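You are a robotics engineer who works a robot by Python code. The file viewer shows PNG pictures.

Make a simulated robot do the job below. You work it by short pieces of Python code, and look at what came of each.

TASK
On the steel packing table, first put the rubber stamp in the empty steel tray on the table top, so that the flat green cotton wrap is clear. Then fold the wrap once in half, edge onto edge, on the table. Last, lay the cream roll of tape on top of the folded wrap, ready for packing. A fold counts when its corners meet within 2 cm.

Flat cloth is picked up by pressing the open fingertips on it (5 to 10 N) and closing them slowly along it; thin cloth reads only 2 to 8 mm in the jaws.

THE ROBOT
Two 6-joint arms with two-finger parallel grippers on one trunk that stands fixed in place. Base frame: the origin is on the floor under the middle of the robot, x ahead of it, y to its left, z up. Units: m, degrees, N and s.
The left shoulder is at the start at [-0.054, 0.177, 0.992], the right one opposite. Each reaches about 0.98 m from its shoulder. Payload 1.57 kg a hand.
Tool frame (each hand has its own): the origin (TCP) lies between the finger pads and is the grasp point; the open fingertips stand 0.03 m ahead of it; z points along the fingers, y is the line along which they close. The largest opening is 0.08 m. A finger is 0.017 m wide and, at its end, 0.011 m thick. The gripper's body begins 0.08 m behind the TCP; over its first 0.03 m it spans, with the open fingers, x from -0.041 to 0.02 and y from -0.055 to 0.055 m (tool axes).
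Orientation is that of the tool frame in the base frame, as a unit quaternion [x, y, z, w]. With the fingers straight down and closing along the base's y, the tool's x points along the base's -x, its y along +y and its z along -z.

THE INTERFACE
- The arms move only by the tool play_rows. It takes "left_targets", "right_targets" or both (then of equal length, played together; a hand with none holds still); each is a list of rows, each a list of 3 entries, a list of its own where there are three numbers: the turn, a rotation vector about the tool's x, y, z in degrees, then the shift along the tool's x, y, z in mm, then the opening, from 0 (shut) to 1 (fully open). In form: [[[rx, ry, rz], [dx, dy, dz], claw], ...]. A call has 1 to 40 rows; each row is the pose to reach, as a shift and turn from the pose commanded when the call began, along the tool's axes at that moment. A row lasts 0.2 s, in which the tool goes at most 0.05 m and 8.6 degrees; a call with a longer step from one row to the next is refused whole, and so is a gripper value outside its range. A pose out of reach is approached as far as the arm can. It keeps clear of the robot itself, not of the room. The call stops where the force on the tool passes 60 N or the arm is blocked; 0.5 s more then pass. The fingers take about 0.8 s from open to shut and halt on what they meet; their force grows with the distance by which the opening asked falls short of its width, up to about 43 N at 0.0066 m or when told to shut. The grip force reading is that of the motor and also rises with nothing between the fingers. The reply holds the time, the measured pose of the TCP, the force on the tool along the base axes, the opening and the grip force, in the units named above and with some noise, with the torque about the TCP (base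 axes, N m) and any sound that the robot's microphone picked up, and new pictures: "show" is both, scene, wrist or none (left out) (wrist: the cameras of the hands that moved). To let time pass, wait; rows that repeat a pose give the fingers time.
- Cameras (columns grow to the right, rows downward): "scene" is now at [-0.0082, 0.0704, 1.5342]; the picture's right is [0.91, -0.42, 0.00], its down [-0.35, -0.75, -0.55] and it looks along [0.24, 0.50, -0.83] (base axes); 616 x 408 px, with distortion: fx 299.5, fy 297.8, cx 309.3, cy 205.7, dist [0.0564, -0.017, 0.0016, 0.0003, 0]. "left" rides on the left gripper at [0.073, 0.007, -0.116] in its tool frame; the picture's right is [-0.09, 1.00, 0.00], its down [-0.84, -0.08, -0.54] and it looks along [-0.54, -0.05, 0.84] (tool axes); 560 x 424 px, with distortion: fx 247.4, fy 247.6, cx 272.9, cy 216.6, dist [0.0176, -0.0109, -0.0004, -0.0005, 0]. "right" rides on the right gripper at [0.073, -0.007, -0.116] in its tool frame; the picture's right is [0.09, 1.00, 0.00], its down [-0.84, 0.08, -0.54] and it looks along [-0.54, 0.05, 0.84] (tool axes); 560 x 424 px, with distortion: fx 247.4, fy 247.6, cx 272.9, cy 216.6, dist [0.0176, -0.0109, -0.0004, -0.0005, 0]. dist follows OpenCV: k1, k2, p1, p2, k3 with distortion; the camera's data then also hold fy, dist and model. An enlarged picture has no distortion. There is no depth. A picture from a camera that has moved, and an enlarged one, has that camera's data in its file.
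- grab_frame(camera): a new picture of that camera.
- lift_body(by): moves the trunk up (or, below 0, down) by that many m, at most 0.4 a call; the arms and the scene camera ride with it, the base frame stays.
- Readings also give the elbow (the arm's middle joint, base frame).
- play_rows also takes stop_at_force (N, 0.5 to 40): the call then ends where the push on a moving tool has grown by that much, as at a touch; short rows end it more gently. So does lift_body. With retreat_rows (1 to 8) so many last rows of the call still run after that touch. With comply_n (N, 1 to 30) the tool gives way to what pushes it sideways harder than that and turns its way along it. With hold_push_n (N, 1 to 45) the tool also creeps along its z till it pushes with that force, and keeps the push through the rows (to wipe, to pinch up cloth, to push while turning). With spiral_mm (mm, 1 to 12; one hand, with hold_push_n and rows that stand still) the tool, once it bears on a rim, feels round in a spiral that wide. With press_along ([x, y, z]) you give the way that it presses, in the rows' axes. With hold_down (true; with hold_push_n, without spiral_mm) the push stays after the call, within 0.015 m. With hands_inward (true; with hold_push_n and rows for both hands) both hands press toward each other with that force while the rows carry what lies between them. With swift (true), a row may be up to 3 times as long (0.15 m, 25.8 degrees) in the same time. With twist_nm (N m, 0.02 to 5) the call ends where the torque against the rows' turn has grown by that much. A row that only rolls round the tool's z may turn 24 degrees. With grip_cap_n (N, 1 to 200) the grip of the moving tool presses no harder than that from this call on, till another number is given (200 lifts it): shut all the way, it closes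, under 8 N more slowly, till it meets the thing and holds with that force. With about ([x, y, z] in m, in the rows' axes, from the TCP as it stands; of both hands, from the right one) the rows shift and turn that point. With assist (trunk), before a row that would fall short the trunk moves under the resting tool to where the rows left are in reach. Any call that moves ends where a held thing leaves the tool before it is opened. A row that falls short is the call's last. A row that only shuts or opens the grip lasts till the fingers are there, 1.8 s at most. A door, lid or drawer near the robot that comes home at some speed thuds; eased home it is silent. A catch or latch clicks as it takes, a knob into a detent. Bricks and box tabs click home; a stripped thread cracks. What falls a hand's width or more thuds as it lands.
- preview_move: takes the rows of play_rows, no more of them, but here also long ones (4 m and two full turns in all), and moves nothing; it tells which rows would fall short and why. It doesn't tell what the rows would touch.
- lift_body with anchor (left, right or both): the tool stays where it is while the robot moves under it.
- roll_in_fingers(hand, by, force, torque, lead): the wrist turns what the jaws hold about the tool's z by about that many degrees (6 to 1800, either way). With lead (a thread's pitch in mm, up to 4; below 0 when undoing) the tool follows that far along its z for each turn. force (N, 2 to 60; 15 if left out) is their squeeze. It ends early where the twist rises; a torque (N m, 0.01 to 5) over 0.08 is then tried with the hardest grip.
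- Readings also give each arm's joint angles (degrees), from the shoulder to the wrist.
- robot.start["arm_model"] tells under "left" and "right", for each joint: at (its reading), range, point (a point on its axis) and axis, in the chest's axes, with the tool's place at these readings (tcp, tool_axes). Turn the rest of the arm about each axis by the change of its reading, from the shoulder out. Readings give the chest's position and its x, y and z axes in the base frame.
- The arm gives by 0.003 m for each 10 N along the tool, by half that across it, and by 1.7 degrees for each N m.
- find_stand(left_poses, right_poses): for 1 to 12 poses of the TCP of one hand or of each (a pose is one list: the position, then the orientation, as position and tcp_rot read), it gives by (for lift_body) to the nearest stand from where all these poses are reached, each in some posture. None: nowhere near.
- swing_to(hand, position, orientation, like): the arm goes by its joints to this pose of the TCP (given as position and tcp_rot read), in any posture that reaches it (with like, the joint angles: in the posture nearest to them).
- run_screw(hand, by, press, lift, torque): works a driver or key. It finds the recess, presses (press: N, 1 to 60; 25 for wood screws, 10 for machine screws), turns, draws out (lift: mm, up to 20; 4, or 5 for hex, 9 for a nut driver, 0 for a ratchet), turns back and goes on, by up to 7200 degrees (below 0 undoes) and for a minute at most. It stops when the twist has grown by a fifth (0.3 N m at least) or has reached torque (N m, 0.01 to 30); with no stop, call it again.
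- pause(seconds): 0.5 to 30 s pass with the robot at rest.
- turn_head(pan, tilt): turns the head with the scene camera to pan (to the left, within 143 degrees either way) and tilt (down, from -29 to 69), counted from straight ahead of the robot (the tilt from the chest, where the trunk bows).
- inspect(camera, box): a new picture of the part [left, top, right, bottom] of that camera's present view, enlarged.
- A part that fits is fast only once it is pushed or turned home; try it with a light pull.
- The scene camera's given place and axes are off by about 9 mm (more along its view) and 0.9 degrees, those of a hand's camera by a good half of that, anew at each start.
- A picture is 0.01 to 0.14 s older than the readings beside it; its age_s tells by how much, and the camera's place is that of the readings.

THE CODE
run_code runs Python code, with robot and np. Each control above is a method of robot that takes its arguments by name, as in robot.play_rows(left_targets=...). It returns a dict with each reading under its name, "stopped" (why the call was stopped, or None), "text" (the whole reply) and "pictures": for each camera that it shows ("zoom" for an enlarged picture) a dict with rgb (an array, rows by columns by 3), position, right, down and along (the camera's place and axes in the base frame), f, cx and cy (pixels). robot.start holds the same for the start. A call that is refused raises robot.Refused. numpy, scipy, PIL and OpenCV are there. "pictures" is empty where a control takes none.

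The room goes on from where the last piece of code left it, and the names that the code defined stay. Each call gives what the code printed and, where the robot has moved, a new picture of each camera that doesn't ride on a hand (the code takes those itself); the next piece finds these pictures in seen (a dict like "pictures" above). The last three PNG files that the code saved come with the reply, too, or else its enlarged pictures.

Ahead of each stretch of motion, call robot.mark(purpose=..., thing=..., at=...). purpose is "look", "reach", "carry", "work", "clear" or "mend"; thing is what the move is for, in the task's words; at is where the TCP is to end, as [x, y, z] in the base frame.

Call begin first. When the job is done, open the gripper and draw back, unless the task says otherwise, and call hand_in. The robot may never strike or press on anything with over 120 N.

Request:
begin()

```text
The code runs in /workdir/runs/start0.
time: 0.0
left_position: [0.3877, 0.402, 1.1565]
left_tcp_rot: [0.0, 1.0, 0.001, 0.0]
left_contact_force: [-0.4, -0.1, 0.0]
left_torque: [-0.02, 0.03, 0.01]
left_gripper_width: 0.08
left_finger_force: 0.1
left_joint angles: [30.4, 7.7, 0.0, 71.0, 4.1, 82.9, -30.6]
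left_elbow: [0.0333, 0.2011, 1.3235]
right_position: [0.4142, 0.0171, 1.1525]
right_tcp_rot: [0.0, 1.0, 0.0, 0.0]
right_contact_force: [0.1, -0.2, -1.5]
right_torque: [0.03, -0.01, 0.03]
right_gripper_width: 0.0798
right_finger_force: 0.1
right_joint angles: [-25.4, 8.9, 0.0, 70.9, -3.5, 82.6, 25.6]
right_elbow: [0.0404, -0.1551, 1.3197]
trunk travel left (down, up): [-0.275, 0.053]
chest position: [-0.0846, -0.0001, 0.9975]
chest axes: [[0.9899, 0.0, -0.1418], [0.0, 1.0, 0.0], [0.1418, 0.0, 0.9899]]
head pan, tilt: [64.9, 56.3]
at 0 s; pictures: scene
```

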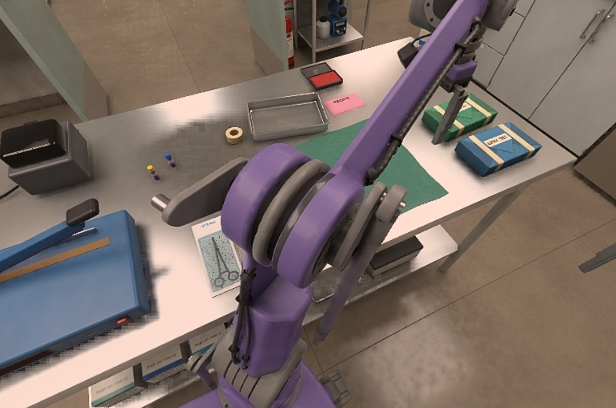

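```python
import json
from PIL import Image
print({k:v for k,v in robot.start.items() if k not in ('pictures','text','arm_model')})
print(robot.start['arm_model'])
def save(p,name,scale=1):
    im=Image.fromarray(np.asarray(p['rgb']).astype(np.uint8))
    if scale!=1: im=im.resize((int(im.width*scale),int(im.height*scale)),Image.LANCZOS)
    im.save(name)
L0=robot.grab_frame(camera='left')['pictures']['left']
R0=robot.grab_frame(camera='right')['pictures']['right']
S0=robot.grab_frame(camera='scene')['pictures']['scene']
for p in (L0,R0,S0): print({k:v for k,v in p.items() if k!='rgb'})
save(L0,'l0.png',2);save(R0,'r0.png',2);save(S0,'s0.png',2)
```

```text
{'stopped': None, 'time': 0.0, 'left_position': [0.3877, 0.402, 1.1565], 'left_tcp_rot': [0.0, 1.0, 0.001, 0.0], 'left_contact_force': [-0.4, -0.1, 0.0], 'left_torque': [-0.02, 0.03, 0.01], 'left_gripper_width': 0.08, 'left_finger_force': 0.1, 'left_joint angles': [30.4, 7.7, 0.0, 71.0, 4.1, 82.9, -30.6], 'left_elbow': [0.0333, 0.2011, 1.3235], 'right_position': [0.4142, 0.0171, 1.1525], 'right_tcp_rot': [0.0, 1.0, 0.0, 0.0], 'right_contact_force': [0.1, -0.2, -1.5], 'right_torque': [0.03, -0.01, 0.03], 'right_gripper_width': 0.0798, 'right_finger_force': 0.1, 'right_joint angles': [-25.4, 8.9, 0.0, 70.9, -3.5, 82.6, 25.6], 'right_elbow': [0.0404, -0.1551, 1.3197], 'trunk travel left (down, up)': [-0.275, 0.053], 'chest position': [-0.0846, -0.0001, 0.9975], 'chest axes': [[0.9899, 0.0, -0.1418], [0.0, 1.0, 0.0], [0.1418, 0.0, 0.9899]], 'head pan, tilt': [64.9, 56.3]}
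{'left': {'at': [30.39, 7.71, 0.0, 70.96, 4.1, 82.93, -30.62], 'range': [[-129.0, 129.0], [-52.0, 84.0], [0.0, 0.0], [28.0, 167.0], [-164.0, 164.0], [-115.0, 115.0], [-172.0, 172.0]], 'point': [[0.03, 0.1766, -0.1619], [0.03, 0.1766, 0.0], [0.0419, 0.1835, 0.102], [0.0697, 0.1999, 0.3401], [0.328, 0.3513, 0.4435], [0.4143, 0.4019, 0.4435], [0.4235, 0.402, 0.3791]], 'axis': [[0.0, 0.0, 1.0], [0.0, 0.0, 0.0], [0.0, 0.0, 0.0], [0.0, 0.0, 0.0], [-0.8626, -0.5059, 0.0], [-0.5046, 0.8604, -0.0714], [-0.1421, -0.0011, 0.9899]], 'slides': [False, False, False, False, False, False, False], 'tcp': [0.4456, 0.4022, 0.2257], 'tool_axes': [[-0.9899, -0.0004, -0.1421], [-0.0005, 1.0, 0.0011], [0.1421, 0.0011, -0.9899]]}, 'right': {'at': [-25.36, 8.89, 0.0, 70.94, -3.5, 82.59, 25.58], 'range': [[-129.0, 129.0], [-52.0, 84.0], [0.0, 0.0], [28.0, 167.0], [-164.0, 164.0], [-115.0, 115.0], [-172.0, 172.0]], 'point': [[0.03, -0.1766, -0.1619], [0.03, -0.1766, 0.0], [0.0444, -0.1697, 0.1017], [0.0779, -0.1538, 0.3391], [0.3485, -0.0256, 0.4425], [0.4389, 0.0173, 0.4425], [0.4481, 0.0173, 0.3782]], 'axis': [[0.0, 0.0, -1.0], [0.0, 0.0, 0.0], [0.0, 0.0, 0.0], [0.0, 0.0, 0.0], [0.9036, 0.4283, 0.0], [-0.4275, 0.9019, -0.061], [0.1424, 0.0005, -0.9898]], 'slides': [False, False, False, False, False, False, False], 'tcp': [0.4702, 0.0174, 0.2248], 'tool_axes': [[-0.9898, -0.0001, -0.1424], [-0.0002, 1.0, 0.0005], [0.1424, 0.0005, -0.9898]]}}
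{'position': array([0.3168, 0.4085, 1.2726]), 'right': array([0.0916, 0.9958, 0.0013]), 'down': array([ 0.8372, -0.0777,  0.5414]), 'along': array([ 0.5392, -0.0485, -0.8408]), 'f': 247.4, 'cx': 272.9, 'cy': 216.6, 'fy': 247.6, 'dist': array([ 0.0176, -0.0109, -0.0004, -0.0005,  0.    ]), 'model': 'radial', 'age_s': 0.047}
{'position': array([0.34  , 0.0105, 1.2684]), 'right': array([-9.280e-02,  9.956e-01, -1.000e-04]), 'down': array([0.8369, 0.0781, 0.5418]), 'along': array([ 0.5395,  0.0502, -0.8406]), 'f': 247.4, 'cx': 272.9, 'cy': 216.6, 'fy': 247.6, 'dist': array([ 0.0176, -0.0109, -0.0004, -0.0005,  0.    ]), 'model': 'radial', 'age_s': 0.049}
{'position': array([-0.0082,  0.0704,  1.5342]), 'right': array([ 0.9055, -0.4244,  0.    ]), 'down': array([-0.3531, -0.7535, -0.5546]), 'along': array([ 0.2354,  0.5022, -0.8321]), 'f': 299.5, 'cx': 309.3, 'cy': 205.7, 'fy': 297.8, 'dist': array([ 0.0564, -0.017 ,  0.0016,  0.0003,  0.    ]), 'model': 'radial', 'age_s': 0.032}
at 0 s; pictures: l0.png, r0.png, s0.png
```

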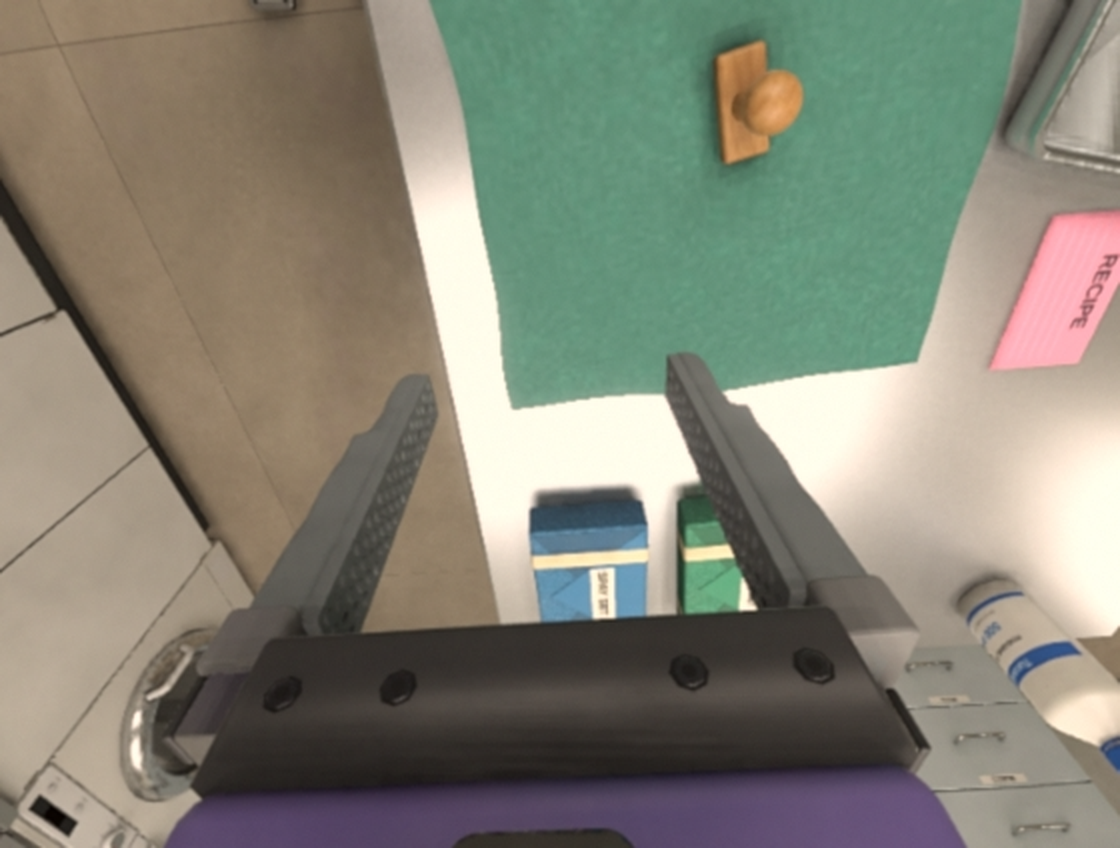

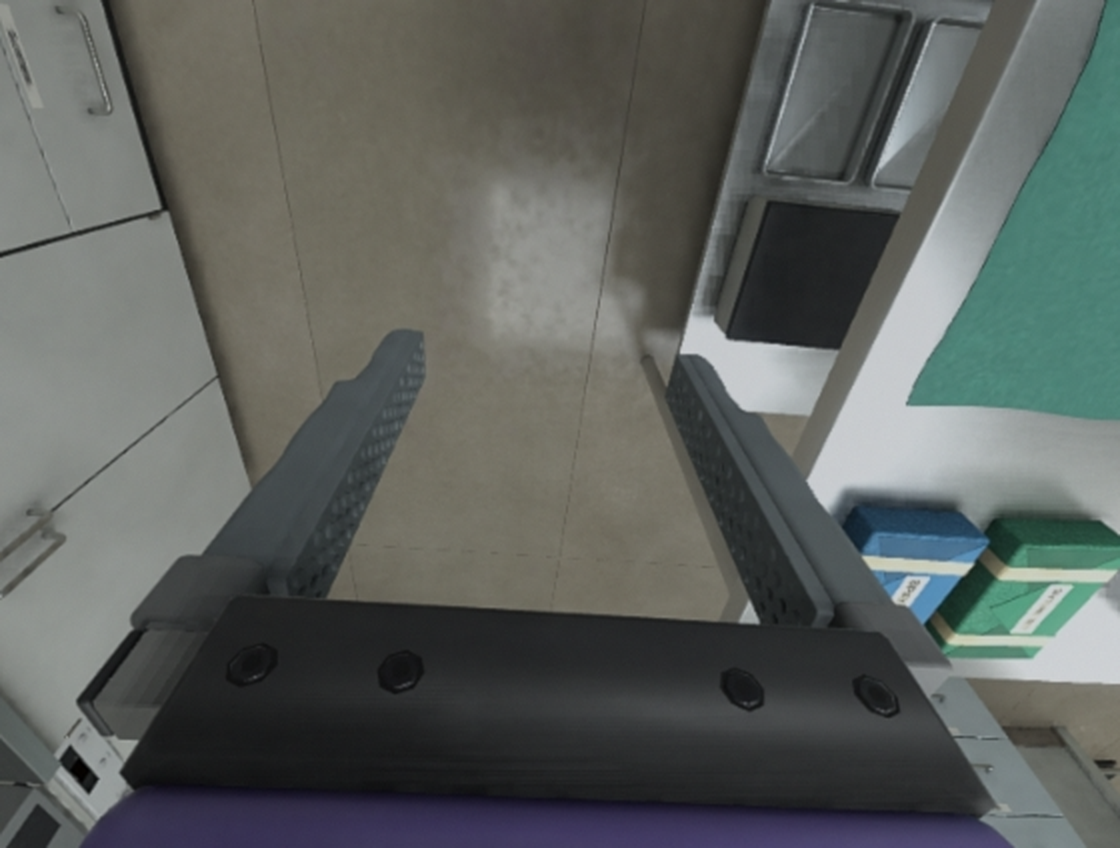

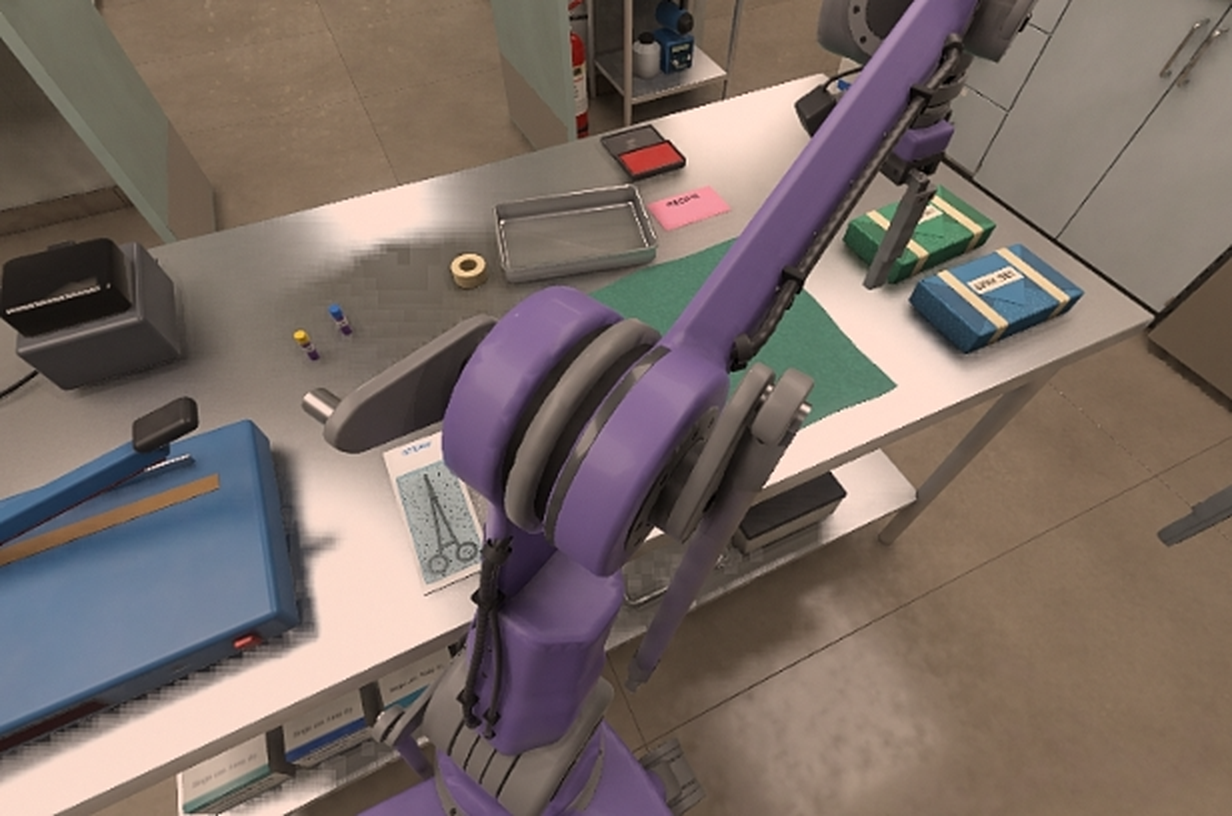

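```python
import cv2
from scipy.spatial.transform import Rotation as Rot
def ray(p,u,v):
    fy=p.get('fy',p['f'])
    K=np.array([[p['f'],0,p['cx']],[0,fy,p['cy']],[0,0,1]])
    d=np.array(p.get('dist',np.zeros(5)),float) if p.get('dist') is not None else np.zeros(5)
    x,y=cv2.undistortPoints(np.array([[[u,v]]],float),K,d)[0,0]
    r=x*np.array(p['right'])+y*np.array(p['down'])+np.array(p['along'])
    return np.array(p['position']),r/np.linalg.norm(r)
def onz(p,u,v,z):
    o,r=ray(p,u,v); return o+r*(z-o[2])/r[2]
def tri(obs):
    A=np.zeros((3,3));b=np.zeros(3);rs=[]
    for p,u,v in obs:
        o,r=ray(p,u,v);M=np.eye(3)-np.outer(r,r);A+=M;b+=M@o;rs.append((o,M))
    X=np.linalg.solve(A,b)
    return X,[round(float(np.linalg.norm(M@(X-o))),4) for o,M in rs]
def proj(p,X):
    X=np.atleast_2d(X)-p['position']
    c=np.stack([X@p['right'],X@p['down'],X@p['along']],1)
    fy=p.get('fy',p['f'])
    K=np.array([[p['f'],0,p['cx']],[0,fy,p['cy']],[0,0,1]])
    d=np.array(p.get('dist',np.zeros(5)),float) if p.get('dist') is not None else np.zeros(5)
    return cv2.projectPoints(c,np.zeros(3),np.zeros(3),K,d)[0][:,0]
np.set_printoptions(precision=4,suppress=True)
print(tri([(L0,256,203.7),(R0,453.3,201.8),(S0,448.3,192.3)]))
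print(tri([(L0,256,203.7),(R0,453.3,201.8)]))
print(tri([(L0,256,203.7),(S0,448.3,192.3)]))
z1=robot.inspect(camera='left',box=[320,0,440,100])['pictures']['zoom']
z2=robot.inspect(camera='scene',box=[210,50,380,165])['pictures']['zoom']
print({k:v for k,v in z1.items() if k!='rgb'},z1['rgb'].shape,z2['rgb'].shape)
save(z1,'z1.png');save(z2,'z2.png')
```

```text
(array([0.5354, 0.3544, 0.8757]), [0.0052, 0.0055, 0.0054])
(array([0.5346, 0.3573, 0.8767]), [0.0045, 0.0045])
(array([0.5487, 0.3553, 0.8603]), [0.0002, 0.0002])
{'position': array([0.3168, 0.4085, 1.2726]), 'right': array([0.0916, 0.9958, 0.0013]), 'down': array([ 0.8372, -0.0777,  0.5414]), 'along': array([ 0.5392, -0.0485, -0.8408]), 'f': 1044.9, 'cx': -170.2, 'cy': 908.5, 'age_s': 0.047} (420, 560, 3) (411, 616, 3)
at 0 s; pictures: z1.png, z2.png
```

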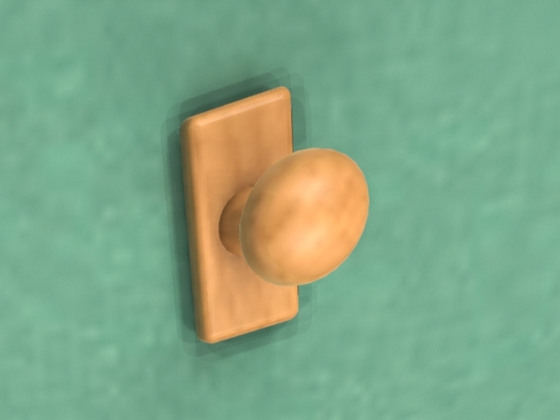

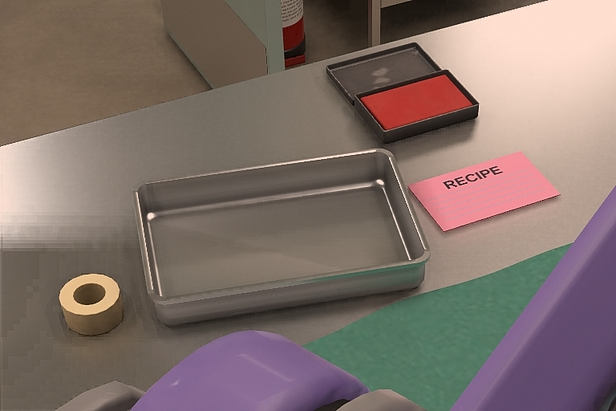

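```python
for a,b in [((990,368),(731,209)),((1078,364),(709,187)),((1053,213),(668,230))]:
    print(tri([(L0,a[0]/2-.25,a[1]/2-.25),(S0,b[0]/2-.25,b[1]/2-.25)]))
for z in (0.86,0.87):
    print('z',z)
    print('cornerA',onz(L0,256,203.7,z),onz(S0,448.3,192.3,z),onz(R0,453.3,201.8,z))
    print('cornerB',onz(L0,458.5,180,z))
    print('edge y-',onz(L0,215,0,z),onz(L0,233,60,z),'edge y+',onz(L0,510,0,z),onz(L0,485,95,z))
    print('table edge',onz(L0,183,0,z),onz(L0,248,305,z))
    print('stamp base',[onz(z1,u,v,z+0.015) for u,v in [(181,120),(289,85),(299,317),(201,345)]])
    print('tray rim',[onz(z2,u,v,z+0.035) for u,v in [(135,184),(390,148),(430,260),(155,304)]])
    print('tape top',onz(z2,89,294,z+0.025),onz(z2,60,297,z+0.025),onz(z2,119,291,z+0.025))
    print('cloth in scene', onz(z2,305,346,z),onz(z2,572,244,z),onz(S0,405,212,z))
za=robot.inspect(camera='scene',box=[215,110,265,155])['pictures']['zoom']
zb=robot.inspect(camera='scene',box=[180,100,480,300])['pictures']['zoom']
save(za,'za.png');save(zb,'zb.png',2)
```

```text
(array([0.5695, 0.8242, 0.8224]), [0.0033, 0.0033])
(array([0.5762, 0.915 , 0.8127]), [0.0068, 0.0068])
(array([0.4181, 0.789 , 0.8562]), [0.0045, 0.0045])
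z 0.86
cornerA [0.5491 0.3551 0.86  ] [0.5486 0.3554 0.86  ] [0.5378 0.3698 0.86  ]
cornerB [0.5344 0.7253 0.86  ]
edge y- [0.2512 0.3418 0.86  ] [0.3162 0.3529 0.86  ] edge y+ [0.2836 0.7152 0.86  ] [0.3949 0.7218 0.86  ]
table edge [0.2476 0.3016 0.86  ] [0.8442 0.2963 0.86  ]
stamp base [array([0.2971, 0.5183, 0.875 ]), array([0.2916, 0.5498, 0.875 ]), array([0.3537, 0.562 , 0.875 ]), array([0.359 , 0.5304, 0.875 ])]
tray rim [array([0.1612, 0.9204, 0.895 ]), array([0.3988, 0.8684, 0.895 ]), array([0.3613, 0.7121, 0.895 ]), array([0.1258, 0.762 , 0.895 ])]
tape top [0.0803 0.8088 0.885 ] [0.0565 0.8158 0.885 ] [0.105  0.8013 0.885 ]
cloth in scene [0.2336 0.6957 0.86  ] [0.5115 0.7106 0.86  ] [0.4039 0.3514 0.86  ]
z 0.87
cornerA [0.5435 0.3564 0.87  ] [0.5404 0.3512 0.87  ] [0.5329 0.361  0.87  ]
cornerB [0.5291 0.7176 0.87  ]
edge y- [0.2528 0.3434 0.87  ] [0.3163 0.3543 0.87  ] edge y+ [0.2844 0.7077 0.87  ] [0.3931 0.7142 0.87  ]
table edge [0.2492 0.3042 0.87  ] [0.8315 0.2991 0.87  ]
stamp base [array([0.2976, 0.5155, 0.885 ]), array([0.2922, 0.5463, 0.885 ]), array([0.3528, 0.5581, 0.885 ]), array([0.358 , 0.5273, 0.885 ])]
tray rim [array([0.1586, 0.9071, 0.905 ]), array([0.3924, 0.8559, 0.905 ]), array([0.3556, 0.7021, 0.905 ]), array([0.1237, 0.7512, 0.905 ])]
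tape top [0.0789 0.7974 0.895 ] [0.0555 0.8043 0.895 ] [0.1032 0.7901 0.895 ]
cloth in scene [0.23   0.6864 0.87  ] [0.5038 0.7011 0.87  ] [0.3978 0.3472 0.87  ]
at 0 s; pictures: za.png, zb.png
```

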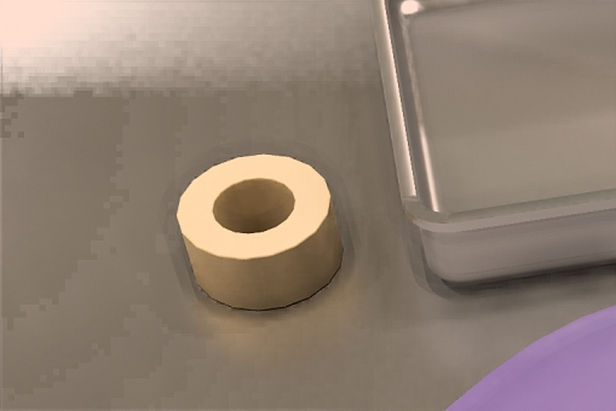

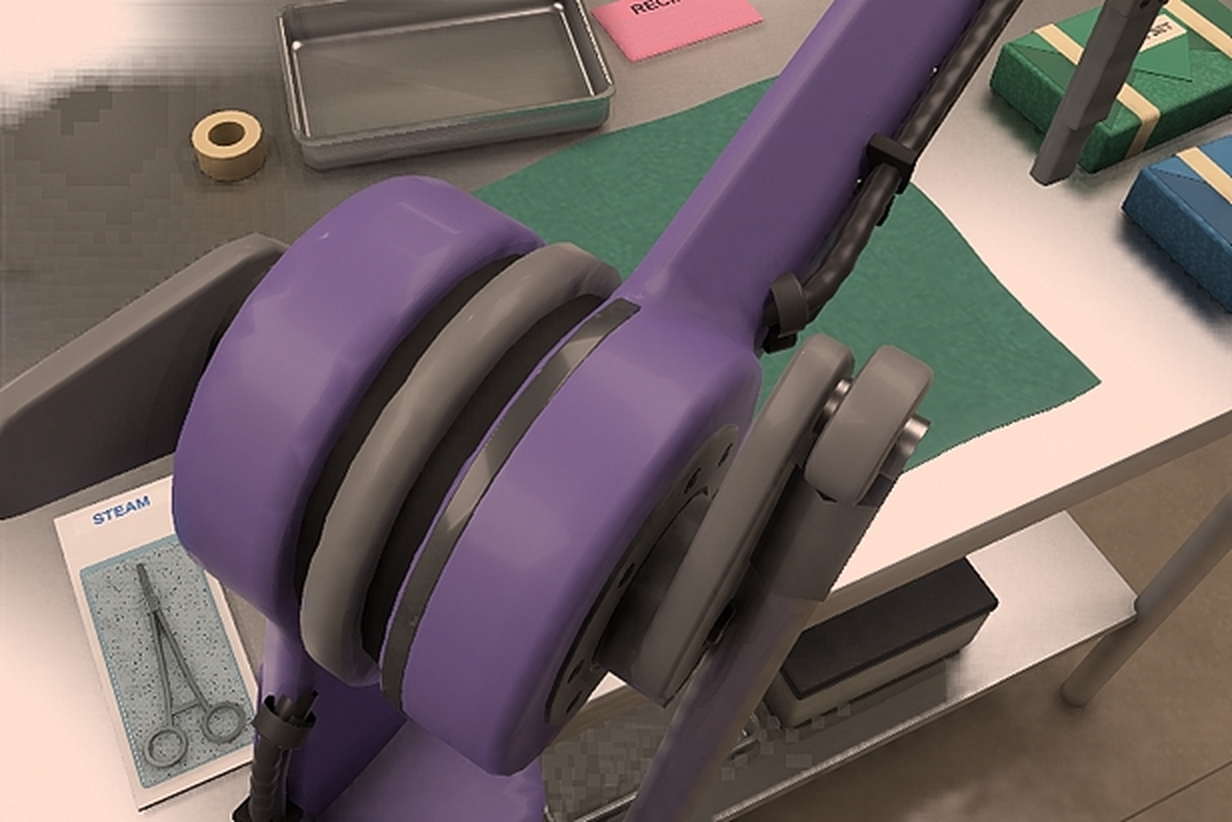

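```python
from scipy.spatial.transform import Slerp
for z in (0.90,0.91,0.92,0.93,0.94): print(z,onz(z1,305,216,z))
RD=Rot.from_quat([0,1,0,0])
def ori(yaw,lean=0,leanaz=None):
    # yaw about the base z; lean: fingertips swing outward toward azimuth leanaz
    if leanaz is None: leanaz=yaw
    a=np.radians(leanaz); ax=np.array([np.sin(a),-np.cos(a),0])
    return Rot.from_rotvec(ax*np.radians(lean))*Rot.from_euler('z',yaw,degrees=True)*RD
print(ori(0,20).as_matrix()[:,2])
last=dict(robot.start)
def upd(r):
    global last
    for k,v in r.items():
        if k not in('pictures','text'): last[k]=v
    return r
def pose(h): return np.array(last[h+'_position'],float),Rot.from_quat(last[h+'_tcp_rot'])
def rows_from(p0,R0_,poses):
    out=[]
    for p,R,c in poses:
        out.append([[float(x) for x in np.degrees((R0_.inv()*R).as_rotvec())],[float(x) for x in R0_.inv().apply(np.array(p)-p0)*1000],float(np.clip(c,0,1))])
    return out
def path(keys,n=None,vmax=0.04,wmax=7.0,ease=True,smooth=True):
    # keys: list of (p,R,claw), first is the start; returns evenly timed poses
    from scipy.interpolate import PchipInterpolator
    P=np.array([k[0] for k in keys],float);Rs=Rot.concatenate([k[1] for k in keys]);C=np.array([k[2] for k in keys],float)
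    seg=[max(np.linalg.norm(P[i+1]-P[i])/vmax,np.degrees((Rs[i].inv()*Rs[i+1]).magnitude())/wmax,1e-3) for i in range(len(P)-1)]
    T=np.concatenate([[0],np.cumsum(seg)])
    f=PchipInterpolator(T,P) if smooth and len(P)>2 else (lambda t: np.stack([np.interp(t,T,P[:,i]) for i in range(3)],-1))
    sl=Slerp(T,Rs)
    if n is None: n=int(np.ceil(T[-1]+(2 if ease else 0)))
    u=np.arange(1,n+1)/n
    if ease and n>=4:
        a=min(2.0/n,0.5);v=1/(1-a)
        u=np.where(u<a,v*u*u/(2*a),np.where(u>1-a,1-v*(1-u)**2/(2*a),v*(u-a/2)))
    t=np.clip(u*T[-1],0,T[-1])
    return [(f(x),sl(x),np.interp(x,T,C)) for x in t]
def rep(r):
    for k in ('stopped','time','left_position','left_tcp_rot','left_contact_force','left_gripper_width','left_finger_force','left_joint angles','left_elbow','chest position'):
        print(k,r.get(k),end='; ')
    print()
def play(h,poses,base=None,**kw):
    p0,R0_=base if base is not None else pose(h)
    r=upd(robot.play_rows(**{h+'_targets':rows_from(p0,R0_,poses)},**kw)); return r
def prev(h,poses):
    p0,R0_=pose(h)
    return robot.preview_move(**{h+'_targets':rows_from(p0,R0_,poses)})['text']
p0,Rr=pose('left')
print(prev('left',[([0.325,0.54,1.04],ori(60),1),([0.325,0.54,0.93],ori(60),1),([0.26,0.81,1.0],ori(60),1),([0.26,0.81,0.93],ori(60),1)]))
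```

```text
0.9 [0.3249 0.5502 0.9   ]
0.91 [0.3247 0.5464 0.91  ]
0.92 [0.3244 0.5426 0.92  ]
0.93 [0.3242 0.5388 0.93  ]
0.94 [0.324 0.535 0.94 ]
[ 0.342   0.     -0.9397]
every row is in reach
at 0 s; pictures: scene
```

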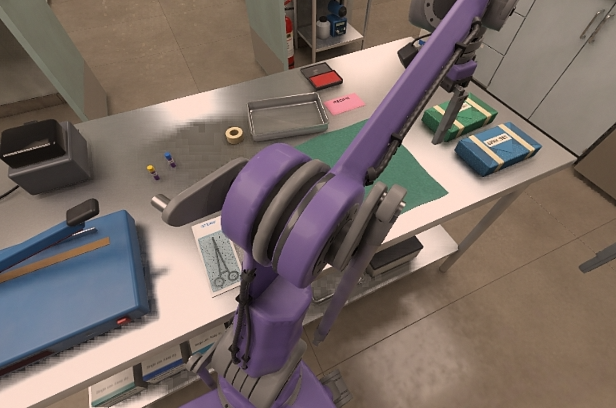

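```python
robot.mark(purpose='reach',thing='rubber stamp',at=[0.325,0.54,0.93])
p0,Rr=pose('left')
ps=path([(p0,Rr,1),([0.325,0.535,1.07],ori(60),1)])
r=play('left',ps,show='both');rep(r)
L1=robot.grab_frame(camera='left')['pictures']['left'];S1=robot.grab_frame(camera='scene')['pictures']['scene']
save(L1,'l1.png',2);save(S1,'s1.png',2)
```

```text
stopped None; time 2.6; left_position [0.3271, 0.5345, 1.07]; left_tcp_rot [-0.499, 0.867, -0.004, 0.0]; left_contact_force [-1.0, 0.1, -0.7]; left_gripper_width 0.08; left_finger_force 0.1; left_joint angles [47.1, 12.5, 0.0, 87.6, 6.3, 84.6, 12.4]; left_elbow [0.0432, 0.2317, 1.3151]; chest position [-0.0846, 0.0, 0.9975];
at 3 s; pictures: scene, l1.png, s1.png
```

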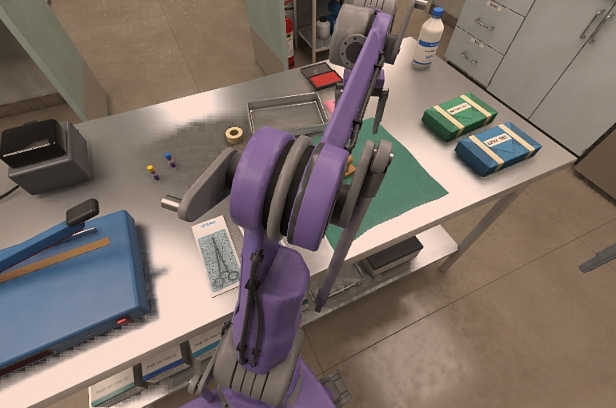

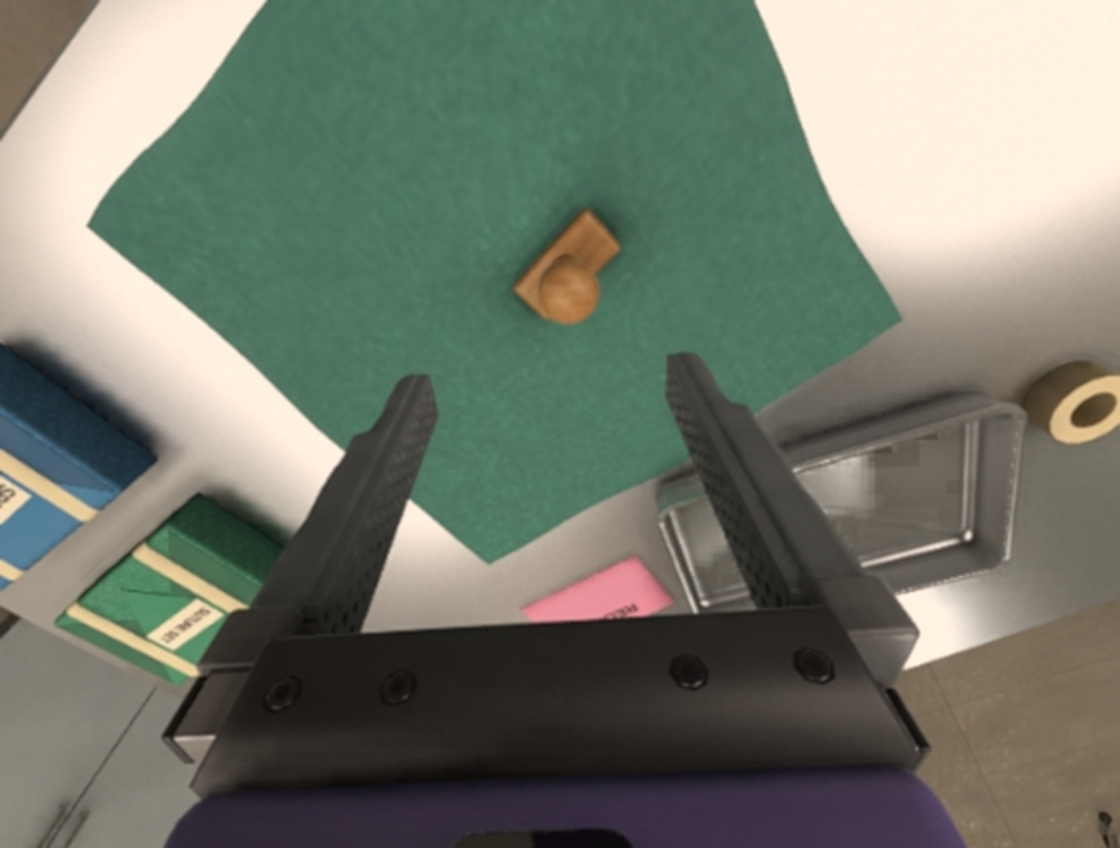

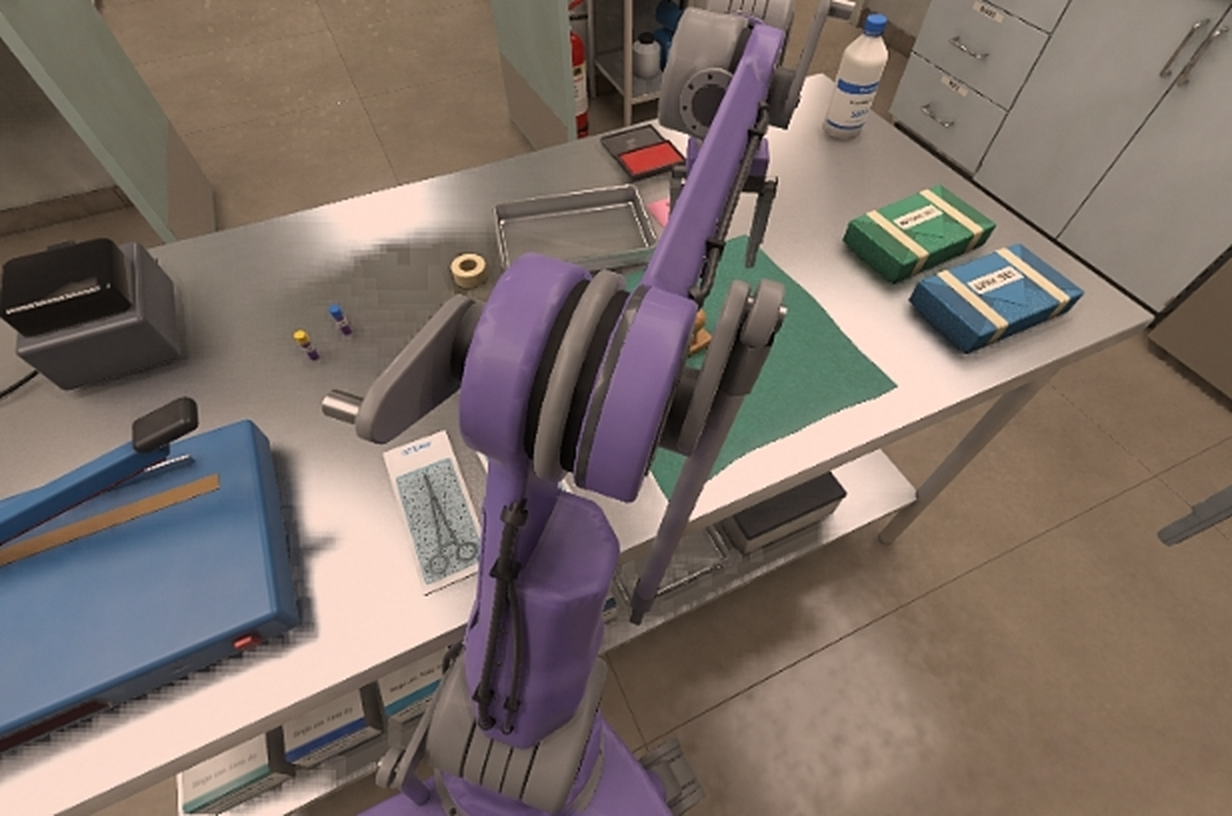

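```python
z3=robot.inspect(camera='left',box=[240,90,340,170])['pictures']['zoom'];save(z3,'z3.png')
h=lambda a:(a[0]/2-.25,a[1]/2-.25)
print('A',tri([(L0,*h((512,408))),(L1,*h((87,226)))]))
print('B',tri([(L0,*h((918,360))),(L1,*h((490,564)))]))
print('B scene',tri([(L0,*h((918,360))),(L1,*h((490,564))),(S1,*h((748,236)))]))
print('knob',tri([(z1,305,216),(L1,*h((569,292)))]))
print('card',tri([(L0,*h((1053,213))),(L1,*h((637,558)))]),tri([(L0,*h((990,368))),(L1,*h((522,609)))]))
print('tape',tri([(z2,89,294),(L1,*h((1092,410)))]))
print('tray corner',tri([(z2,155,303),(L1,*h((1022,405)))]),tri([(z2,137,184),(L1,*h((1008,565)))]),tri([(z2,429,260),(L1,*h((659,512)))]))
for z in (0.86,0.865,0.87):
    print(z,'A',onz(L1,*h((87,226)),z),'B',onz(L1,*h((490,564)),z),'C',onz(L1,*h((902,320)),z),'e',onz(L1,*h((755,0)),z),onz(L1,*h((265,0)),z),'D scene',onz(S1,*h((668,499)),z),onz(S1,*h((652,473)),z))
z4=robot.inspect(camera='scene',box=[300,200,390,270])['pictures']['zoom'];save(z4,'z4.png')
```

```text
A (array([0.552 , 0.3548, 0.8564]), [0.001, 0.001])
B (array([0.5352, 0.7298, 0.8586]), [0.0025, 0.0025])
B scene (array([0.5563, 0.7505, 0.8257]), [0.0046, 0.0068, 0.0081])
knob (array([0.3253, 0.5529, 0.8935]), [0.0004, 0.0004])
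card (array([0.4118, 0.7819, 0.8765]), [0.0045, 0.0045]) (array([0.548 , 0.7963, 0.8609]), [0.0028, 0.0028])
tape (array([0.0815, 0.8212, 0.885 ]), [0.0082, 0.0082])
tray corner (array([0.1272, 0.7746, 0.897 ]), [0.0093, 0.0093]) (array([0.1632, 0.9153, 0.9084]), [0.0083, 0.0083]) (array([0.3694, 0.7377, 0.8805]), [0.0079, 0.0079])
0.86 A [0.5499 0.3567 0.86  ] B [0.5351 0.7319 0.86  ] C [0.1579 0.7088 0.86  ] e [0.1732 0.4955 0.86  ] [0.3722 0.3532 0.86  ] D scene [0.1821 0.3345 0.86  ] [0.1806 0.3751 0.86  ]
0.865 A [0.5458 0.3585 0.865 ] B [0.5313 0.7279 0.865 ] C [0.1598 0.7052 0.865 ] e [0.1749 0.4952 0.865 ] [0.3709 0.355  0.865 ] D scene [0.1806 0.3326 0.865 ] [0.1792 0.3728 0.865 ]
0.87 A [0.5417 0.3603 0.87  ] B [0.5274 0.724  0.87  ] C [0.1618 0.7016 0.87  ] e [0.1766 0.4949 0.87  ] [0.3695 0.3569 0.87  ] D scene [0.1792 0.3306 0.87  ] [0.1778 0.3706 0.87  ]
at 3 s; pictures: z3.png, z4.png
```

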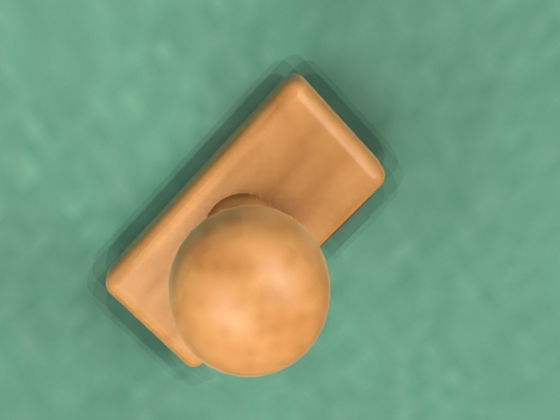

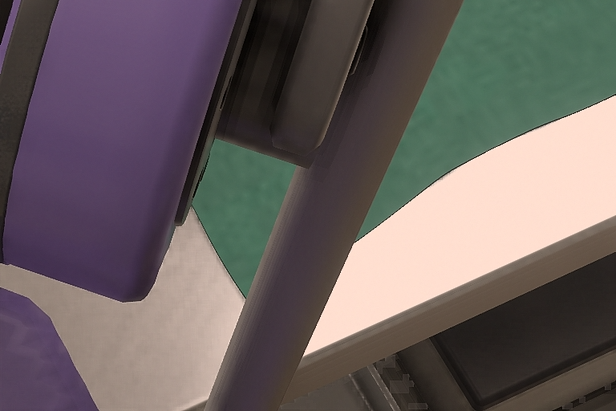

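```python
b1=[(183,120),(289,86),(298,317),(202,344)]; b3=[(297,73),(386,178),None,(105,286)]
for a,b in zip(b1,b3):
    if b: print(tri([(z1,*a),(z3,*b)]))
for zb_ in (0.865,0.875):
    c1=np.mean([onz(z1,*a,zb_) for a in b1],0); c3=(onz(z3,386,178,zb_)+onz(z3,105,286,zb_))/2
    print(zb_,c1,c3)
    for p,c,k in ((z1,c1,(305,216)),(z3,c3,(249.5,291))):
        zs=np.arange(0.88,0.96,0.001); d=[np.linalg.norm(onz(p,*k,z)[:2]-c[:2]) for z in zs]; i=np.argmin(d); print('  knob z',zs[i],d[i])
o=z3['position'];X=onz(z3,249.5,291,0.915);print('diam',np.linalg.norm(onz(z3,169,291,0.915)-onz(z3,330,291,0.915)),X)
# finger tips in the left camera
p,Rr=pose('left')
for s in (-1,1):
    print(proj(L1,p+Rr.apply([0.0085,s*0.04,0.03]))*2,proj(L1,p+Rr.apply([0,s*0.04,0.03]))*2,proj(L1,p+Rr.apply([0,s*0.051,0.03]))*2)
print(L1['position'],p)
```

```text
(array([0.2945, 0.5325, 0.8252]), [0.0003, 0.0003])
(array([0.2889, 0.5668, 0.8275]), [0.0001, 0.0001])
(array([0.3638, 0.5441, 0.8349]), [0.0013, 0.0013])
0.865 [0.3256 0.5436 0.865 ] [0.3231 0.5481 0.865 ]
  knob z 0.917 0.0010646952775549313
  knob z 0.912 0.0002641206755836549
0.875 [0.3254 0.5403 0.875 ] [0.3219 0.5459 0.875 ]
  knob z 0.926 0.0010393802617441026
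  knob z 0.92 0.000226525767422935
diam 0.03347737299839427 [0.3224 0.5473 0.915 ]
[[420.4275 368.3347]] [[426.3661 391.5616]] [[393.8281 394.2884]]
[[670.0791 346.5172]] [[668.9543 370.9485]] [[703.3389 367.9871]]
[0.2838 0.4749 1.1861] [0.3271 0.5345 1.07  ]
at 3 s; pictures: none, as the robot has not moved
```

```python
from scipy.optimize import least_squares
def corr(p,d):
    M=np.stack([p['right'],p['down'],p['along']],1)
    q=dict(p); q['position']=p['position']+M@d[:3]
    M2=M@Rot.from_rotvec(d[3:6]).as_matrix()
    q['right'],q['down'],q['along']=M2[:,0],M2[:,1],M2[:,2]
    return q
# points: name -> (height above table or None, [(cam, pic, u, v, sigma px)])
PTS={
'A':(0.002,[('l',L0,*h((512,408)),.7),('l',L1,*h((87,226)),.7),('s',S1,*h((897,385)),.7),('r',R0,*h((907,404)),.7)]),
'B':(0.002,[('l',L0,*h((918,360)),.7),('l',L1,*h((490,564)),.7),('s',S1,*h((748,236)),1.)]),
'k1':(0.0005,[('l',L0,*h((1053,213)),.8),('l',L1,*h((637,558)),.8),('s',z2,443,231,2)]),
'k2':(0.0005,[('l',L0,*h((990,368)),.8),('l',L1,*h((522,609)),.8),('s',z2,561,194,2)]),
'k3':(0.0005,[('l',L0,*h((1078,364)),.8),('s',z2,522,151,2)]),
'k4':(0.0005,[('l',L1,*h((676,600)),.8),('s',z2,408,186,2)]),
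's1':(0.016,[('l',z1,183,120,3),('l',z3,297,75,3)]),
's2':(0.016,[('l',z1,289,86,3),('l',z3,385,178,3)]),
's4':(0.016,[('l',z1,202,344,3),('l',z3,106,286,3)]),
'knob':(None,[('l',z1,305,216,2),('l',z3,249.5,291,2)]),
'tape':(0.025,[('s',z2,89.5,293,2),('l',L1,*h((1093,410)),1.2)]),
}
def bundle(PTS,zt0=0.86,zs=0.05,verbose=True):
    names=list(PTS)
    X0=[onz(PTS[n][1][0][1],PTS[n][1][0][2],PTS[n][1][0][3],zt0+(PTS[n][0] if PTS[n][0] is not None else 0.05)) for n in names]
    x0=np.concatenate([np.zeros(18),[zt0],np.ravel(X0)])
    sg={'l':np.r_[[.003]*3,[.005]*3],'r':np.r_[[.003]*3,[.005]*3],'s':np.r_[.005,.005,.008,[.009]*3]}
    def res(x):
        D={'l':x[:6],'r':x[6:12],'s':x[12:18]};zt=x[18];out=[D[k]/sg[k] for k in D]+[[(zt-zt0)/zs]]
        for i,n in enumerate(names):
            X=x[19+3*i:22+3*i];hh,obs=PTS[n]
            if hh is not None: out.append([(X[2]-zt-hh)/(0.001 if hh<0.005 else 0.004)])
            for c,p,u,v,s in obs:
                s2=np.hypot(s,0.003*p['f']) if c!='s' else s
                out.append((proj(corr(p,D[c]),X)[0]-[u,v])/s2)
        return np.concatenate(out)
    s=least_squares(res,x0,x_scale=0.01);x=s.x
    cov=np.linalg.inv(s.jac.T@s.jac);sd=np.sqrt(np.diag(cov))
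    D={'l':x[:6],'r':x[6:12],'s':x[12:18]}
    X={n:x[19+3*i:22+3*i] for i,n in enumerate(names)}
    if verbose:
        print('cost',s.cost,'n',len(s.fun)-len(x),'table',x[18],sd[18]);print(D)
        for i,n in enumerate(names): print(n,X[n],sd[19+3*i:22+3*i])
    return D,x[18],X
D,ZT,XX=bundle(PTS)
```

```text
cost 9.104248454733622 n 31 table 0.872272801174738 0.004183192123770595
{'l': array([-0.0015, -0.0041, -0.0023,  0.0067,  0.0024, -0.0003]), 'r': array([-0.0004,  0.0012,  0.0004, -0.0015, -0.0008,  0.0011]), 's': array([-0.0019,  0.0003,  0.001 ,  0.0107, -0.005 ,  0.0051])}
A [0.5337 0.357  0.8747] [0.0028 0.0017 0.0041]
B [0.5185 0.7133 0.8743] [0.0033 0.0039 0.0043]
k1 [0.4065 0.7809 0.8728] [0.0025 0.0044 0.0043]
k2 [0.5329 0.7803 0.8728] [0.0035 0.0046 0.0043]
k3 [0.5347 0.8563 0.8727] [0.0038 0.0055 0.0043]
k4 [0.4061 0.8538 0.8728] [0.0031 0.0056 0.0043]
s1 [0.2899 0.5162 0.8867] [0.0011 0.0018 0.0057]
s2 [0.285  0.545  0.8883] [0.0012 0.0022 0.0057]
s4 [0.3496 0.5281 0.8865] [0.0016 0.002  0.0056]
knob [0.3166 0.5362 0.9352] [0.0014 0.0033 0.0091]
tape [0.0798 0.8169 0.8945] [0.0032 0.0053 0.0045]
at 3 s; pictures: none, as the robot has not moved
```

```python
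p0,Rr=pose('left')
robot.mark(purpose='reach',thing='rubber stamp',at=[0.318,0.537,0.94])
r=play('left',path([(p0,Rr,1),([0.318,0.537,1.0],ori(60),0.8)],n=4));rep(r)
L2=robot.grab_frame(camera='left')['pictures']['left'];save(L2,'l2.png',2)
z5=robot.inspect(camera='left',box=[205,110,345,250])['pictures']['zoom'];save(z5,'z5.png')
```

```text
stopped None; time 4.3; left_position [0.3174, 0.5363, 1.0013]; left_tcp_rot [-0.501, 0.865, 0.006, -0.001]; left_contact_force [-0.5, 0.5, 0.1]; left_gripper_width 0.0642; left_finger_force 0.0; left_joint angles [46.8, 13.4, 0.0, 100.0, 5.3, 84.2, 13.1]; left_elbow [0.0489, 0.2339, 1.3165]; chest position [-0.0847, -0.0001, 0.9974];
at 4 s; pictures: scene, l2.png, z5.png
```

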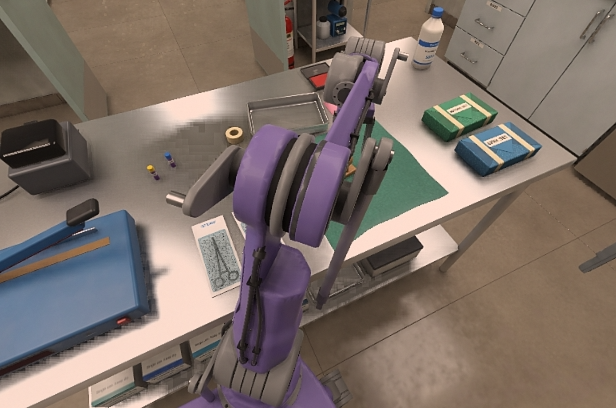

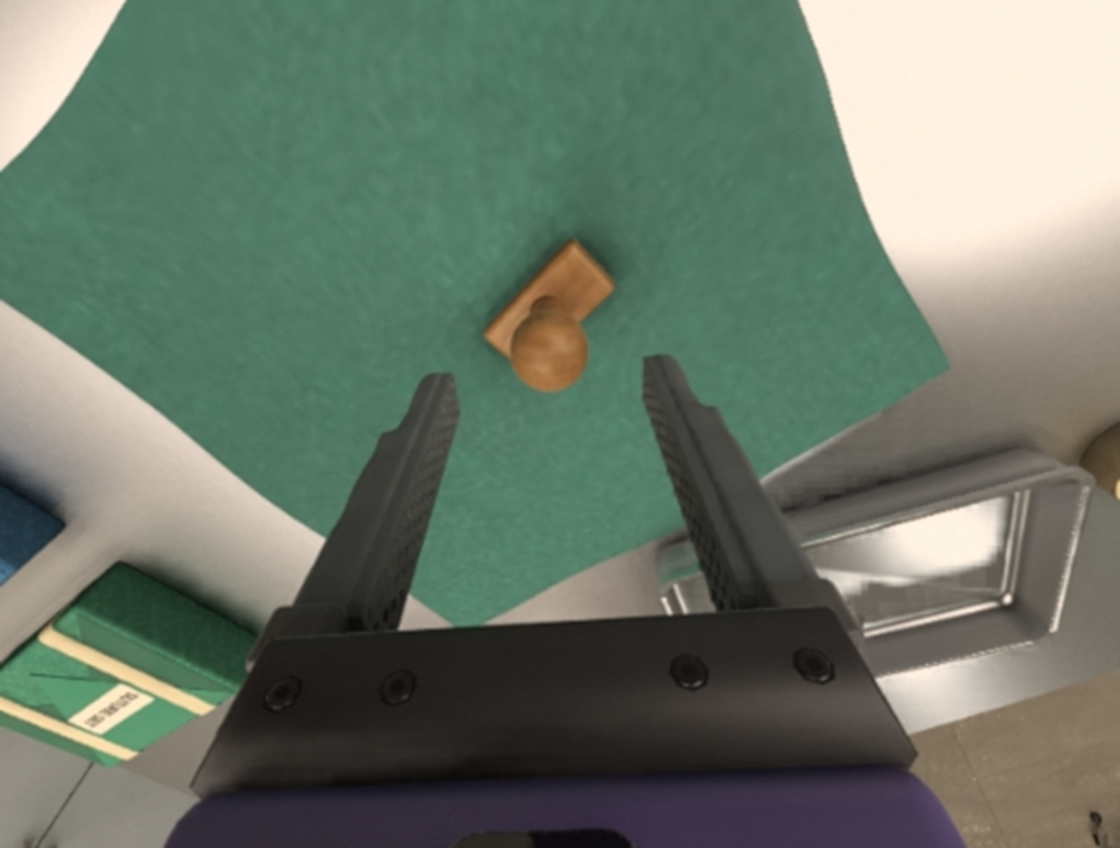

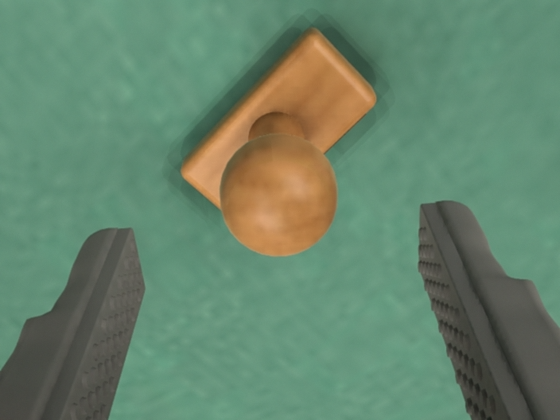

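```python
PTS['knob'][1].append(('l',z5,279,194.5,2))
PTS['s1'][1].append(('l',z5,313,28,3));PTS['s2'][1].append(('l',z5,376,98,3));PTS['s4'][1].append(('l',z5,181,173,3))
PTS['C']=(0.002,[('l',L1,*h((902,320)),.7),('l',L2,*h((949,370)),.7)])
PTS['t1']=(None,[('l',L1,*h((1020,406)),1.5),('l',L2,*h((1089,476)),1.5),('s',z2,157,303,3)])
PTS['t2']=(None,[('l',L1,*h((1007,564)),1.5),('l',L2,*h((1054,635)),1.5),('s',z2,138,185,3)])
D,ZT,XX=bundle(PTS)
p,Rr=pose('left')
for s in (-1,1):
    X=p+Rr.apply([0,s*0.0321,0.03]);print(proj(z5,X),proj(corr(z5,D['l']),X))
print('tray',[onz(corr(z2,D['s']),u,v,XX['t1'][2]) for u,v in [(135,184),(390,148),(430,260),(155,304)]])
```

```text
cost 14.1826593725563 n 47 table 0.8703569536696681 0.0037835731398604593
{'l': array([-0.0025, -0.0032, -0.002 ,  0.0079,  0.0048,  0.0001]), 'r': array([-0.0009,  0.0014,  0.0007, -0.0018, -0.0018,  0.0012]), 's': array([-0.0021, -0.0003, -0.0016,  0.01  , -0.0059,  0.0062])}
A [0.5352 0.3571 0.8729] [0.0024 0.0017 0.0037]
B [0.52   0.7153 0.8724] [0.0031 0.0036 0.0039]
k1 [0.4074 0.7836 0.8709] [0.0025 0.004  0.0039]
k2 [0.5345 0.7828 0.8709] [0.0033 0.0042 0.0039]
k3 [0.5363 0.8595 0.8708] [0.0036 0.005  0.0039]
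k4 [0.4071 0.8569 0.8708] [0.003  0.0051 0.0039]
s1 [0.2898 0.5171 0.8837] [0.0011 0.0016 0.0052]
s2 [0.2849 0.5458 0.8854] [0.0011 0.002  0.0053]
s4 [0.3502 0.5295 0.8832] [0.0015 0.0018 0.005 ]
knob [0.3173 0.5384 0.9291] [0.0013 0.0024 0.0061]
tape [0.0788 0.8197 0.8934] [0.0031 0.0049 0.0043]
C [0.1594 0.694  0.8724] [0.0021 0.0034 0.0039]
t1 [0.126  0.7733 0.9059] [0.003  0.0051 0.0046]
t2 [0.1591 0.9219 0.9078] [0.0031 0.0076 0.0049]
[[124.2868 256.1901]] [[133.5324 277.2316]]
[[418.5274 231.7227]] [[424.2513 253.4771]]
tray [array([0.1588, 0.9294, 0.9059]), array([0.3956, 0.875 , 0.9059]), array([0.3569, 0.7171, 0.9059]), array([0.1227, 0.7689, 0.9059])]
at 4 s; pictures: none, as the robot has not moved
```

```python
p0,Rr=pose('left')
G=np.array([0.318,0.540,0.937])
ps=path([(p0,Rr,0.8),(G,ori(60),0.62)],n=4)+[(G,ori(60),0.62),(G,ori(60),0.0)]
r=play('left',ps,grip_cap_n=22,show='wrist');rep(r)
save(r['pictures']['left'],'l3.png',2)
```

```text
stopped None; time 6.5; left_position [0.3194, 0.5418, 0.9339]; left_tcp_rot [-0.501, 0.865, -0.003, 0.002]; left_contact_force [-0.4, 0.1, 0.1]; left_gripper_width 0.0302; left_finger_force 20.8; left_joint angles [46.7, 18.1, 0.0, 110.9, 6.3, 84.2, 13.2]; left_elbow [0.0638, 0.2528, 1.3066]; chest position [-0.0846, -0.0001, 0.9974];
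at 7 s; pictures: scene, l3.png
```

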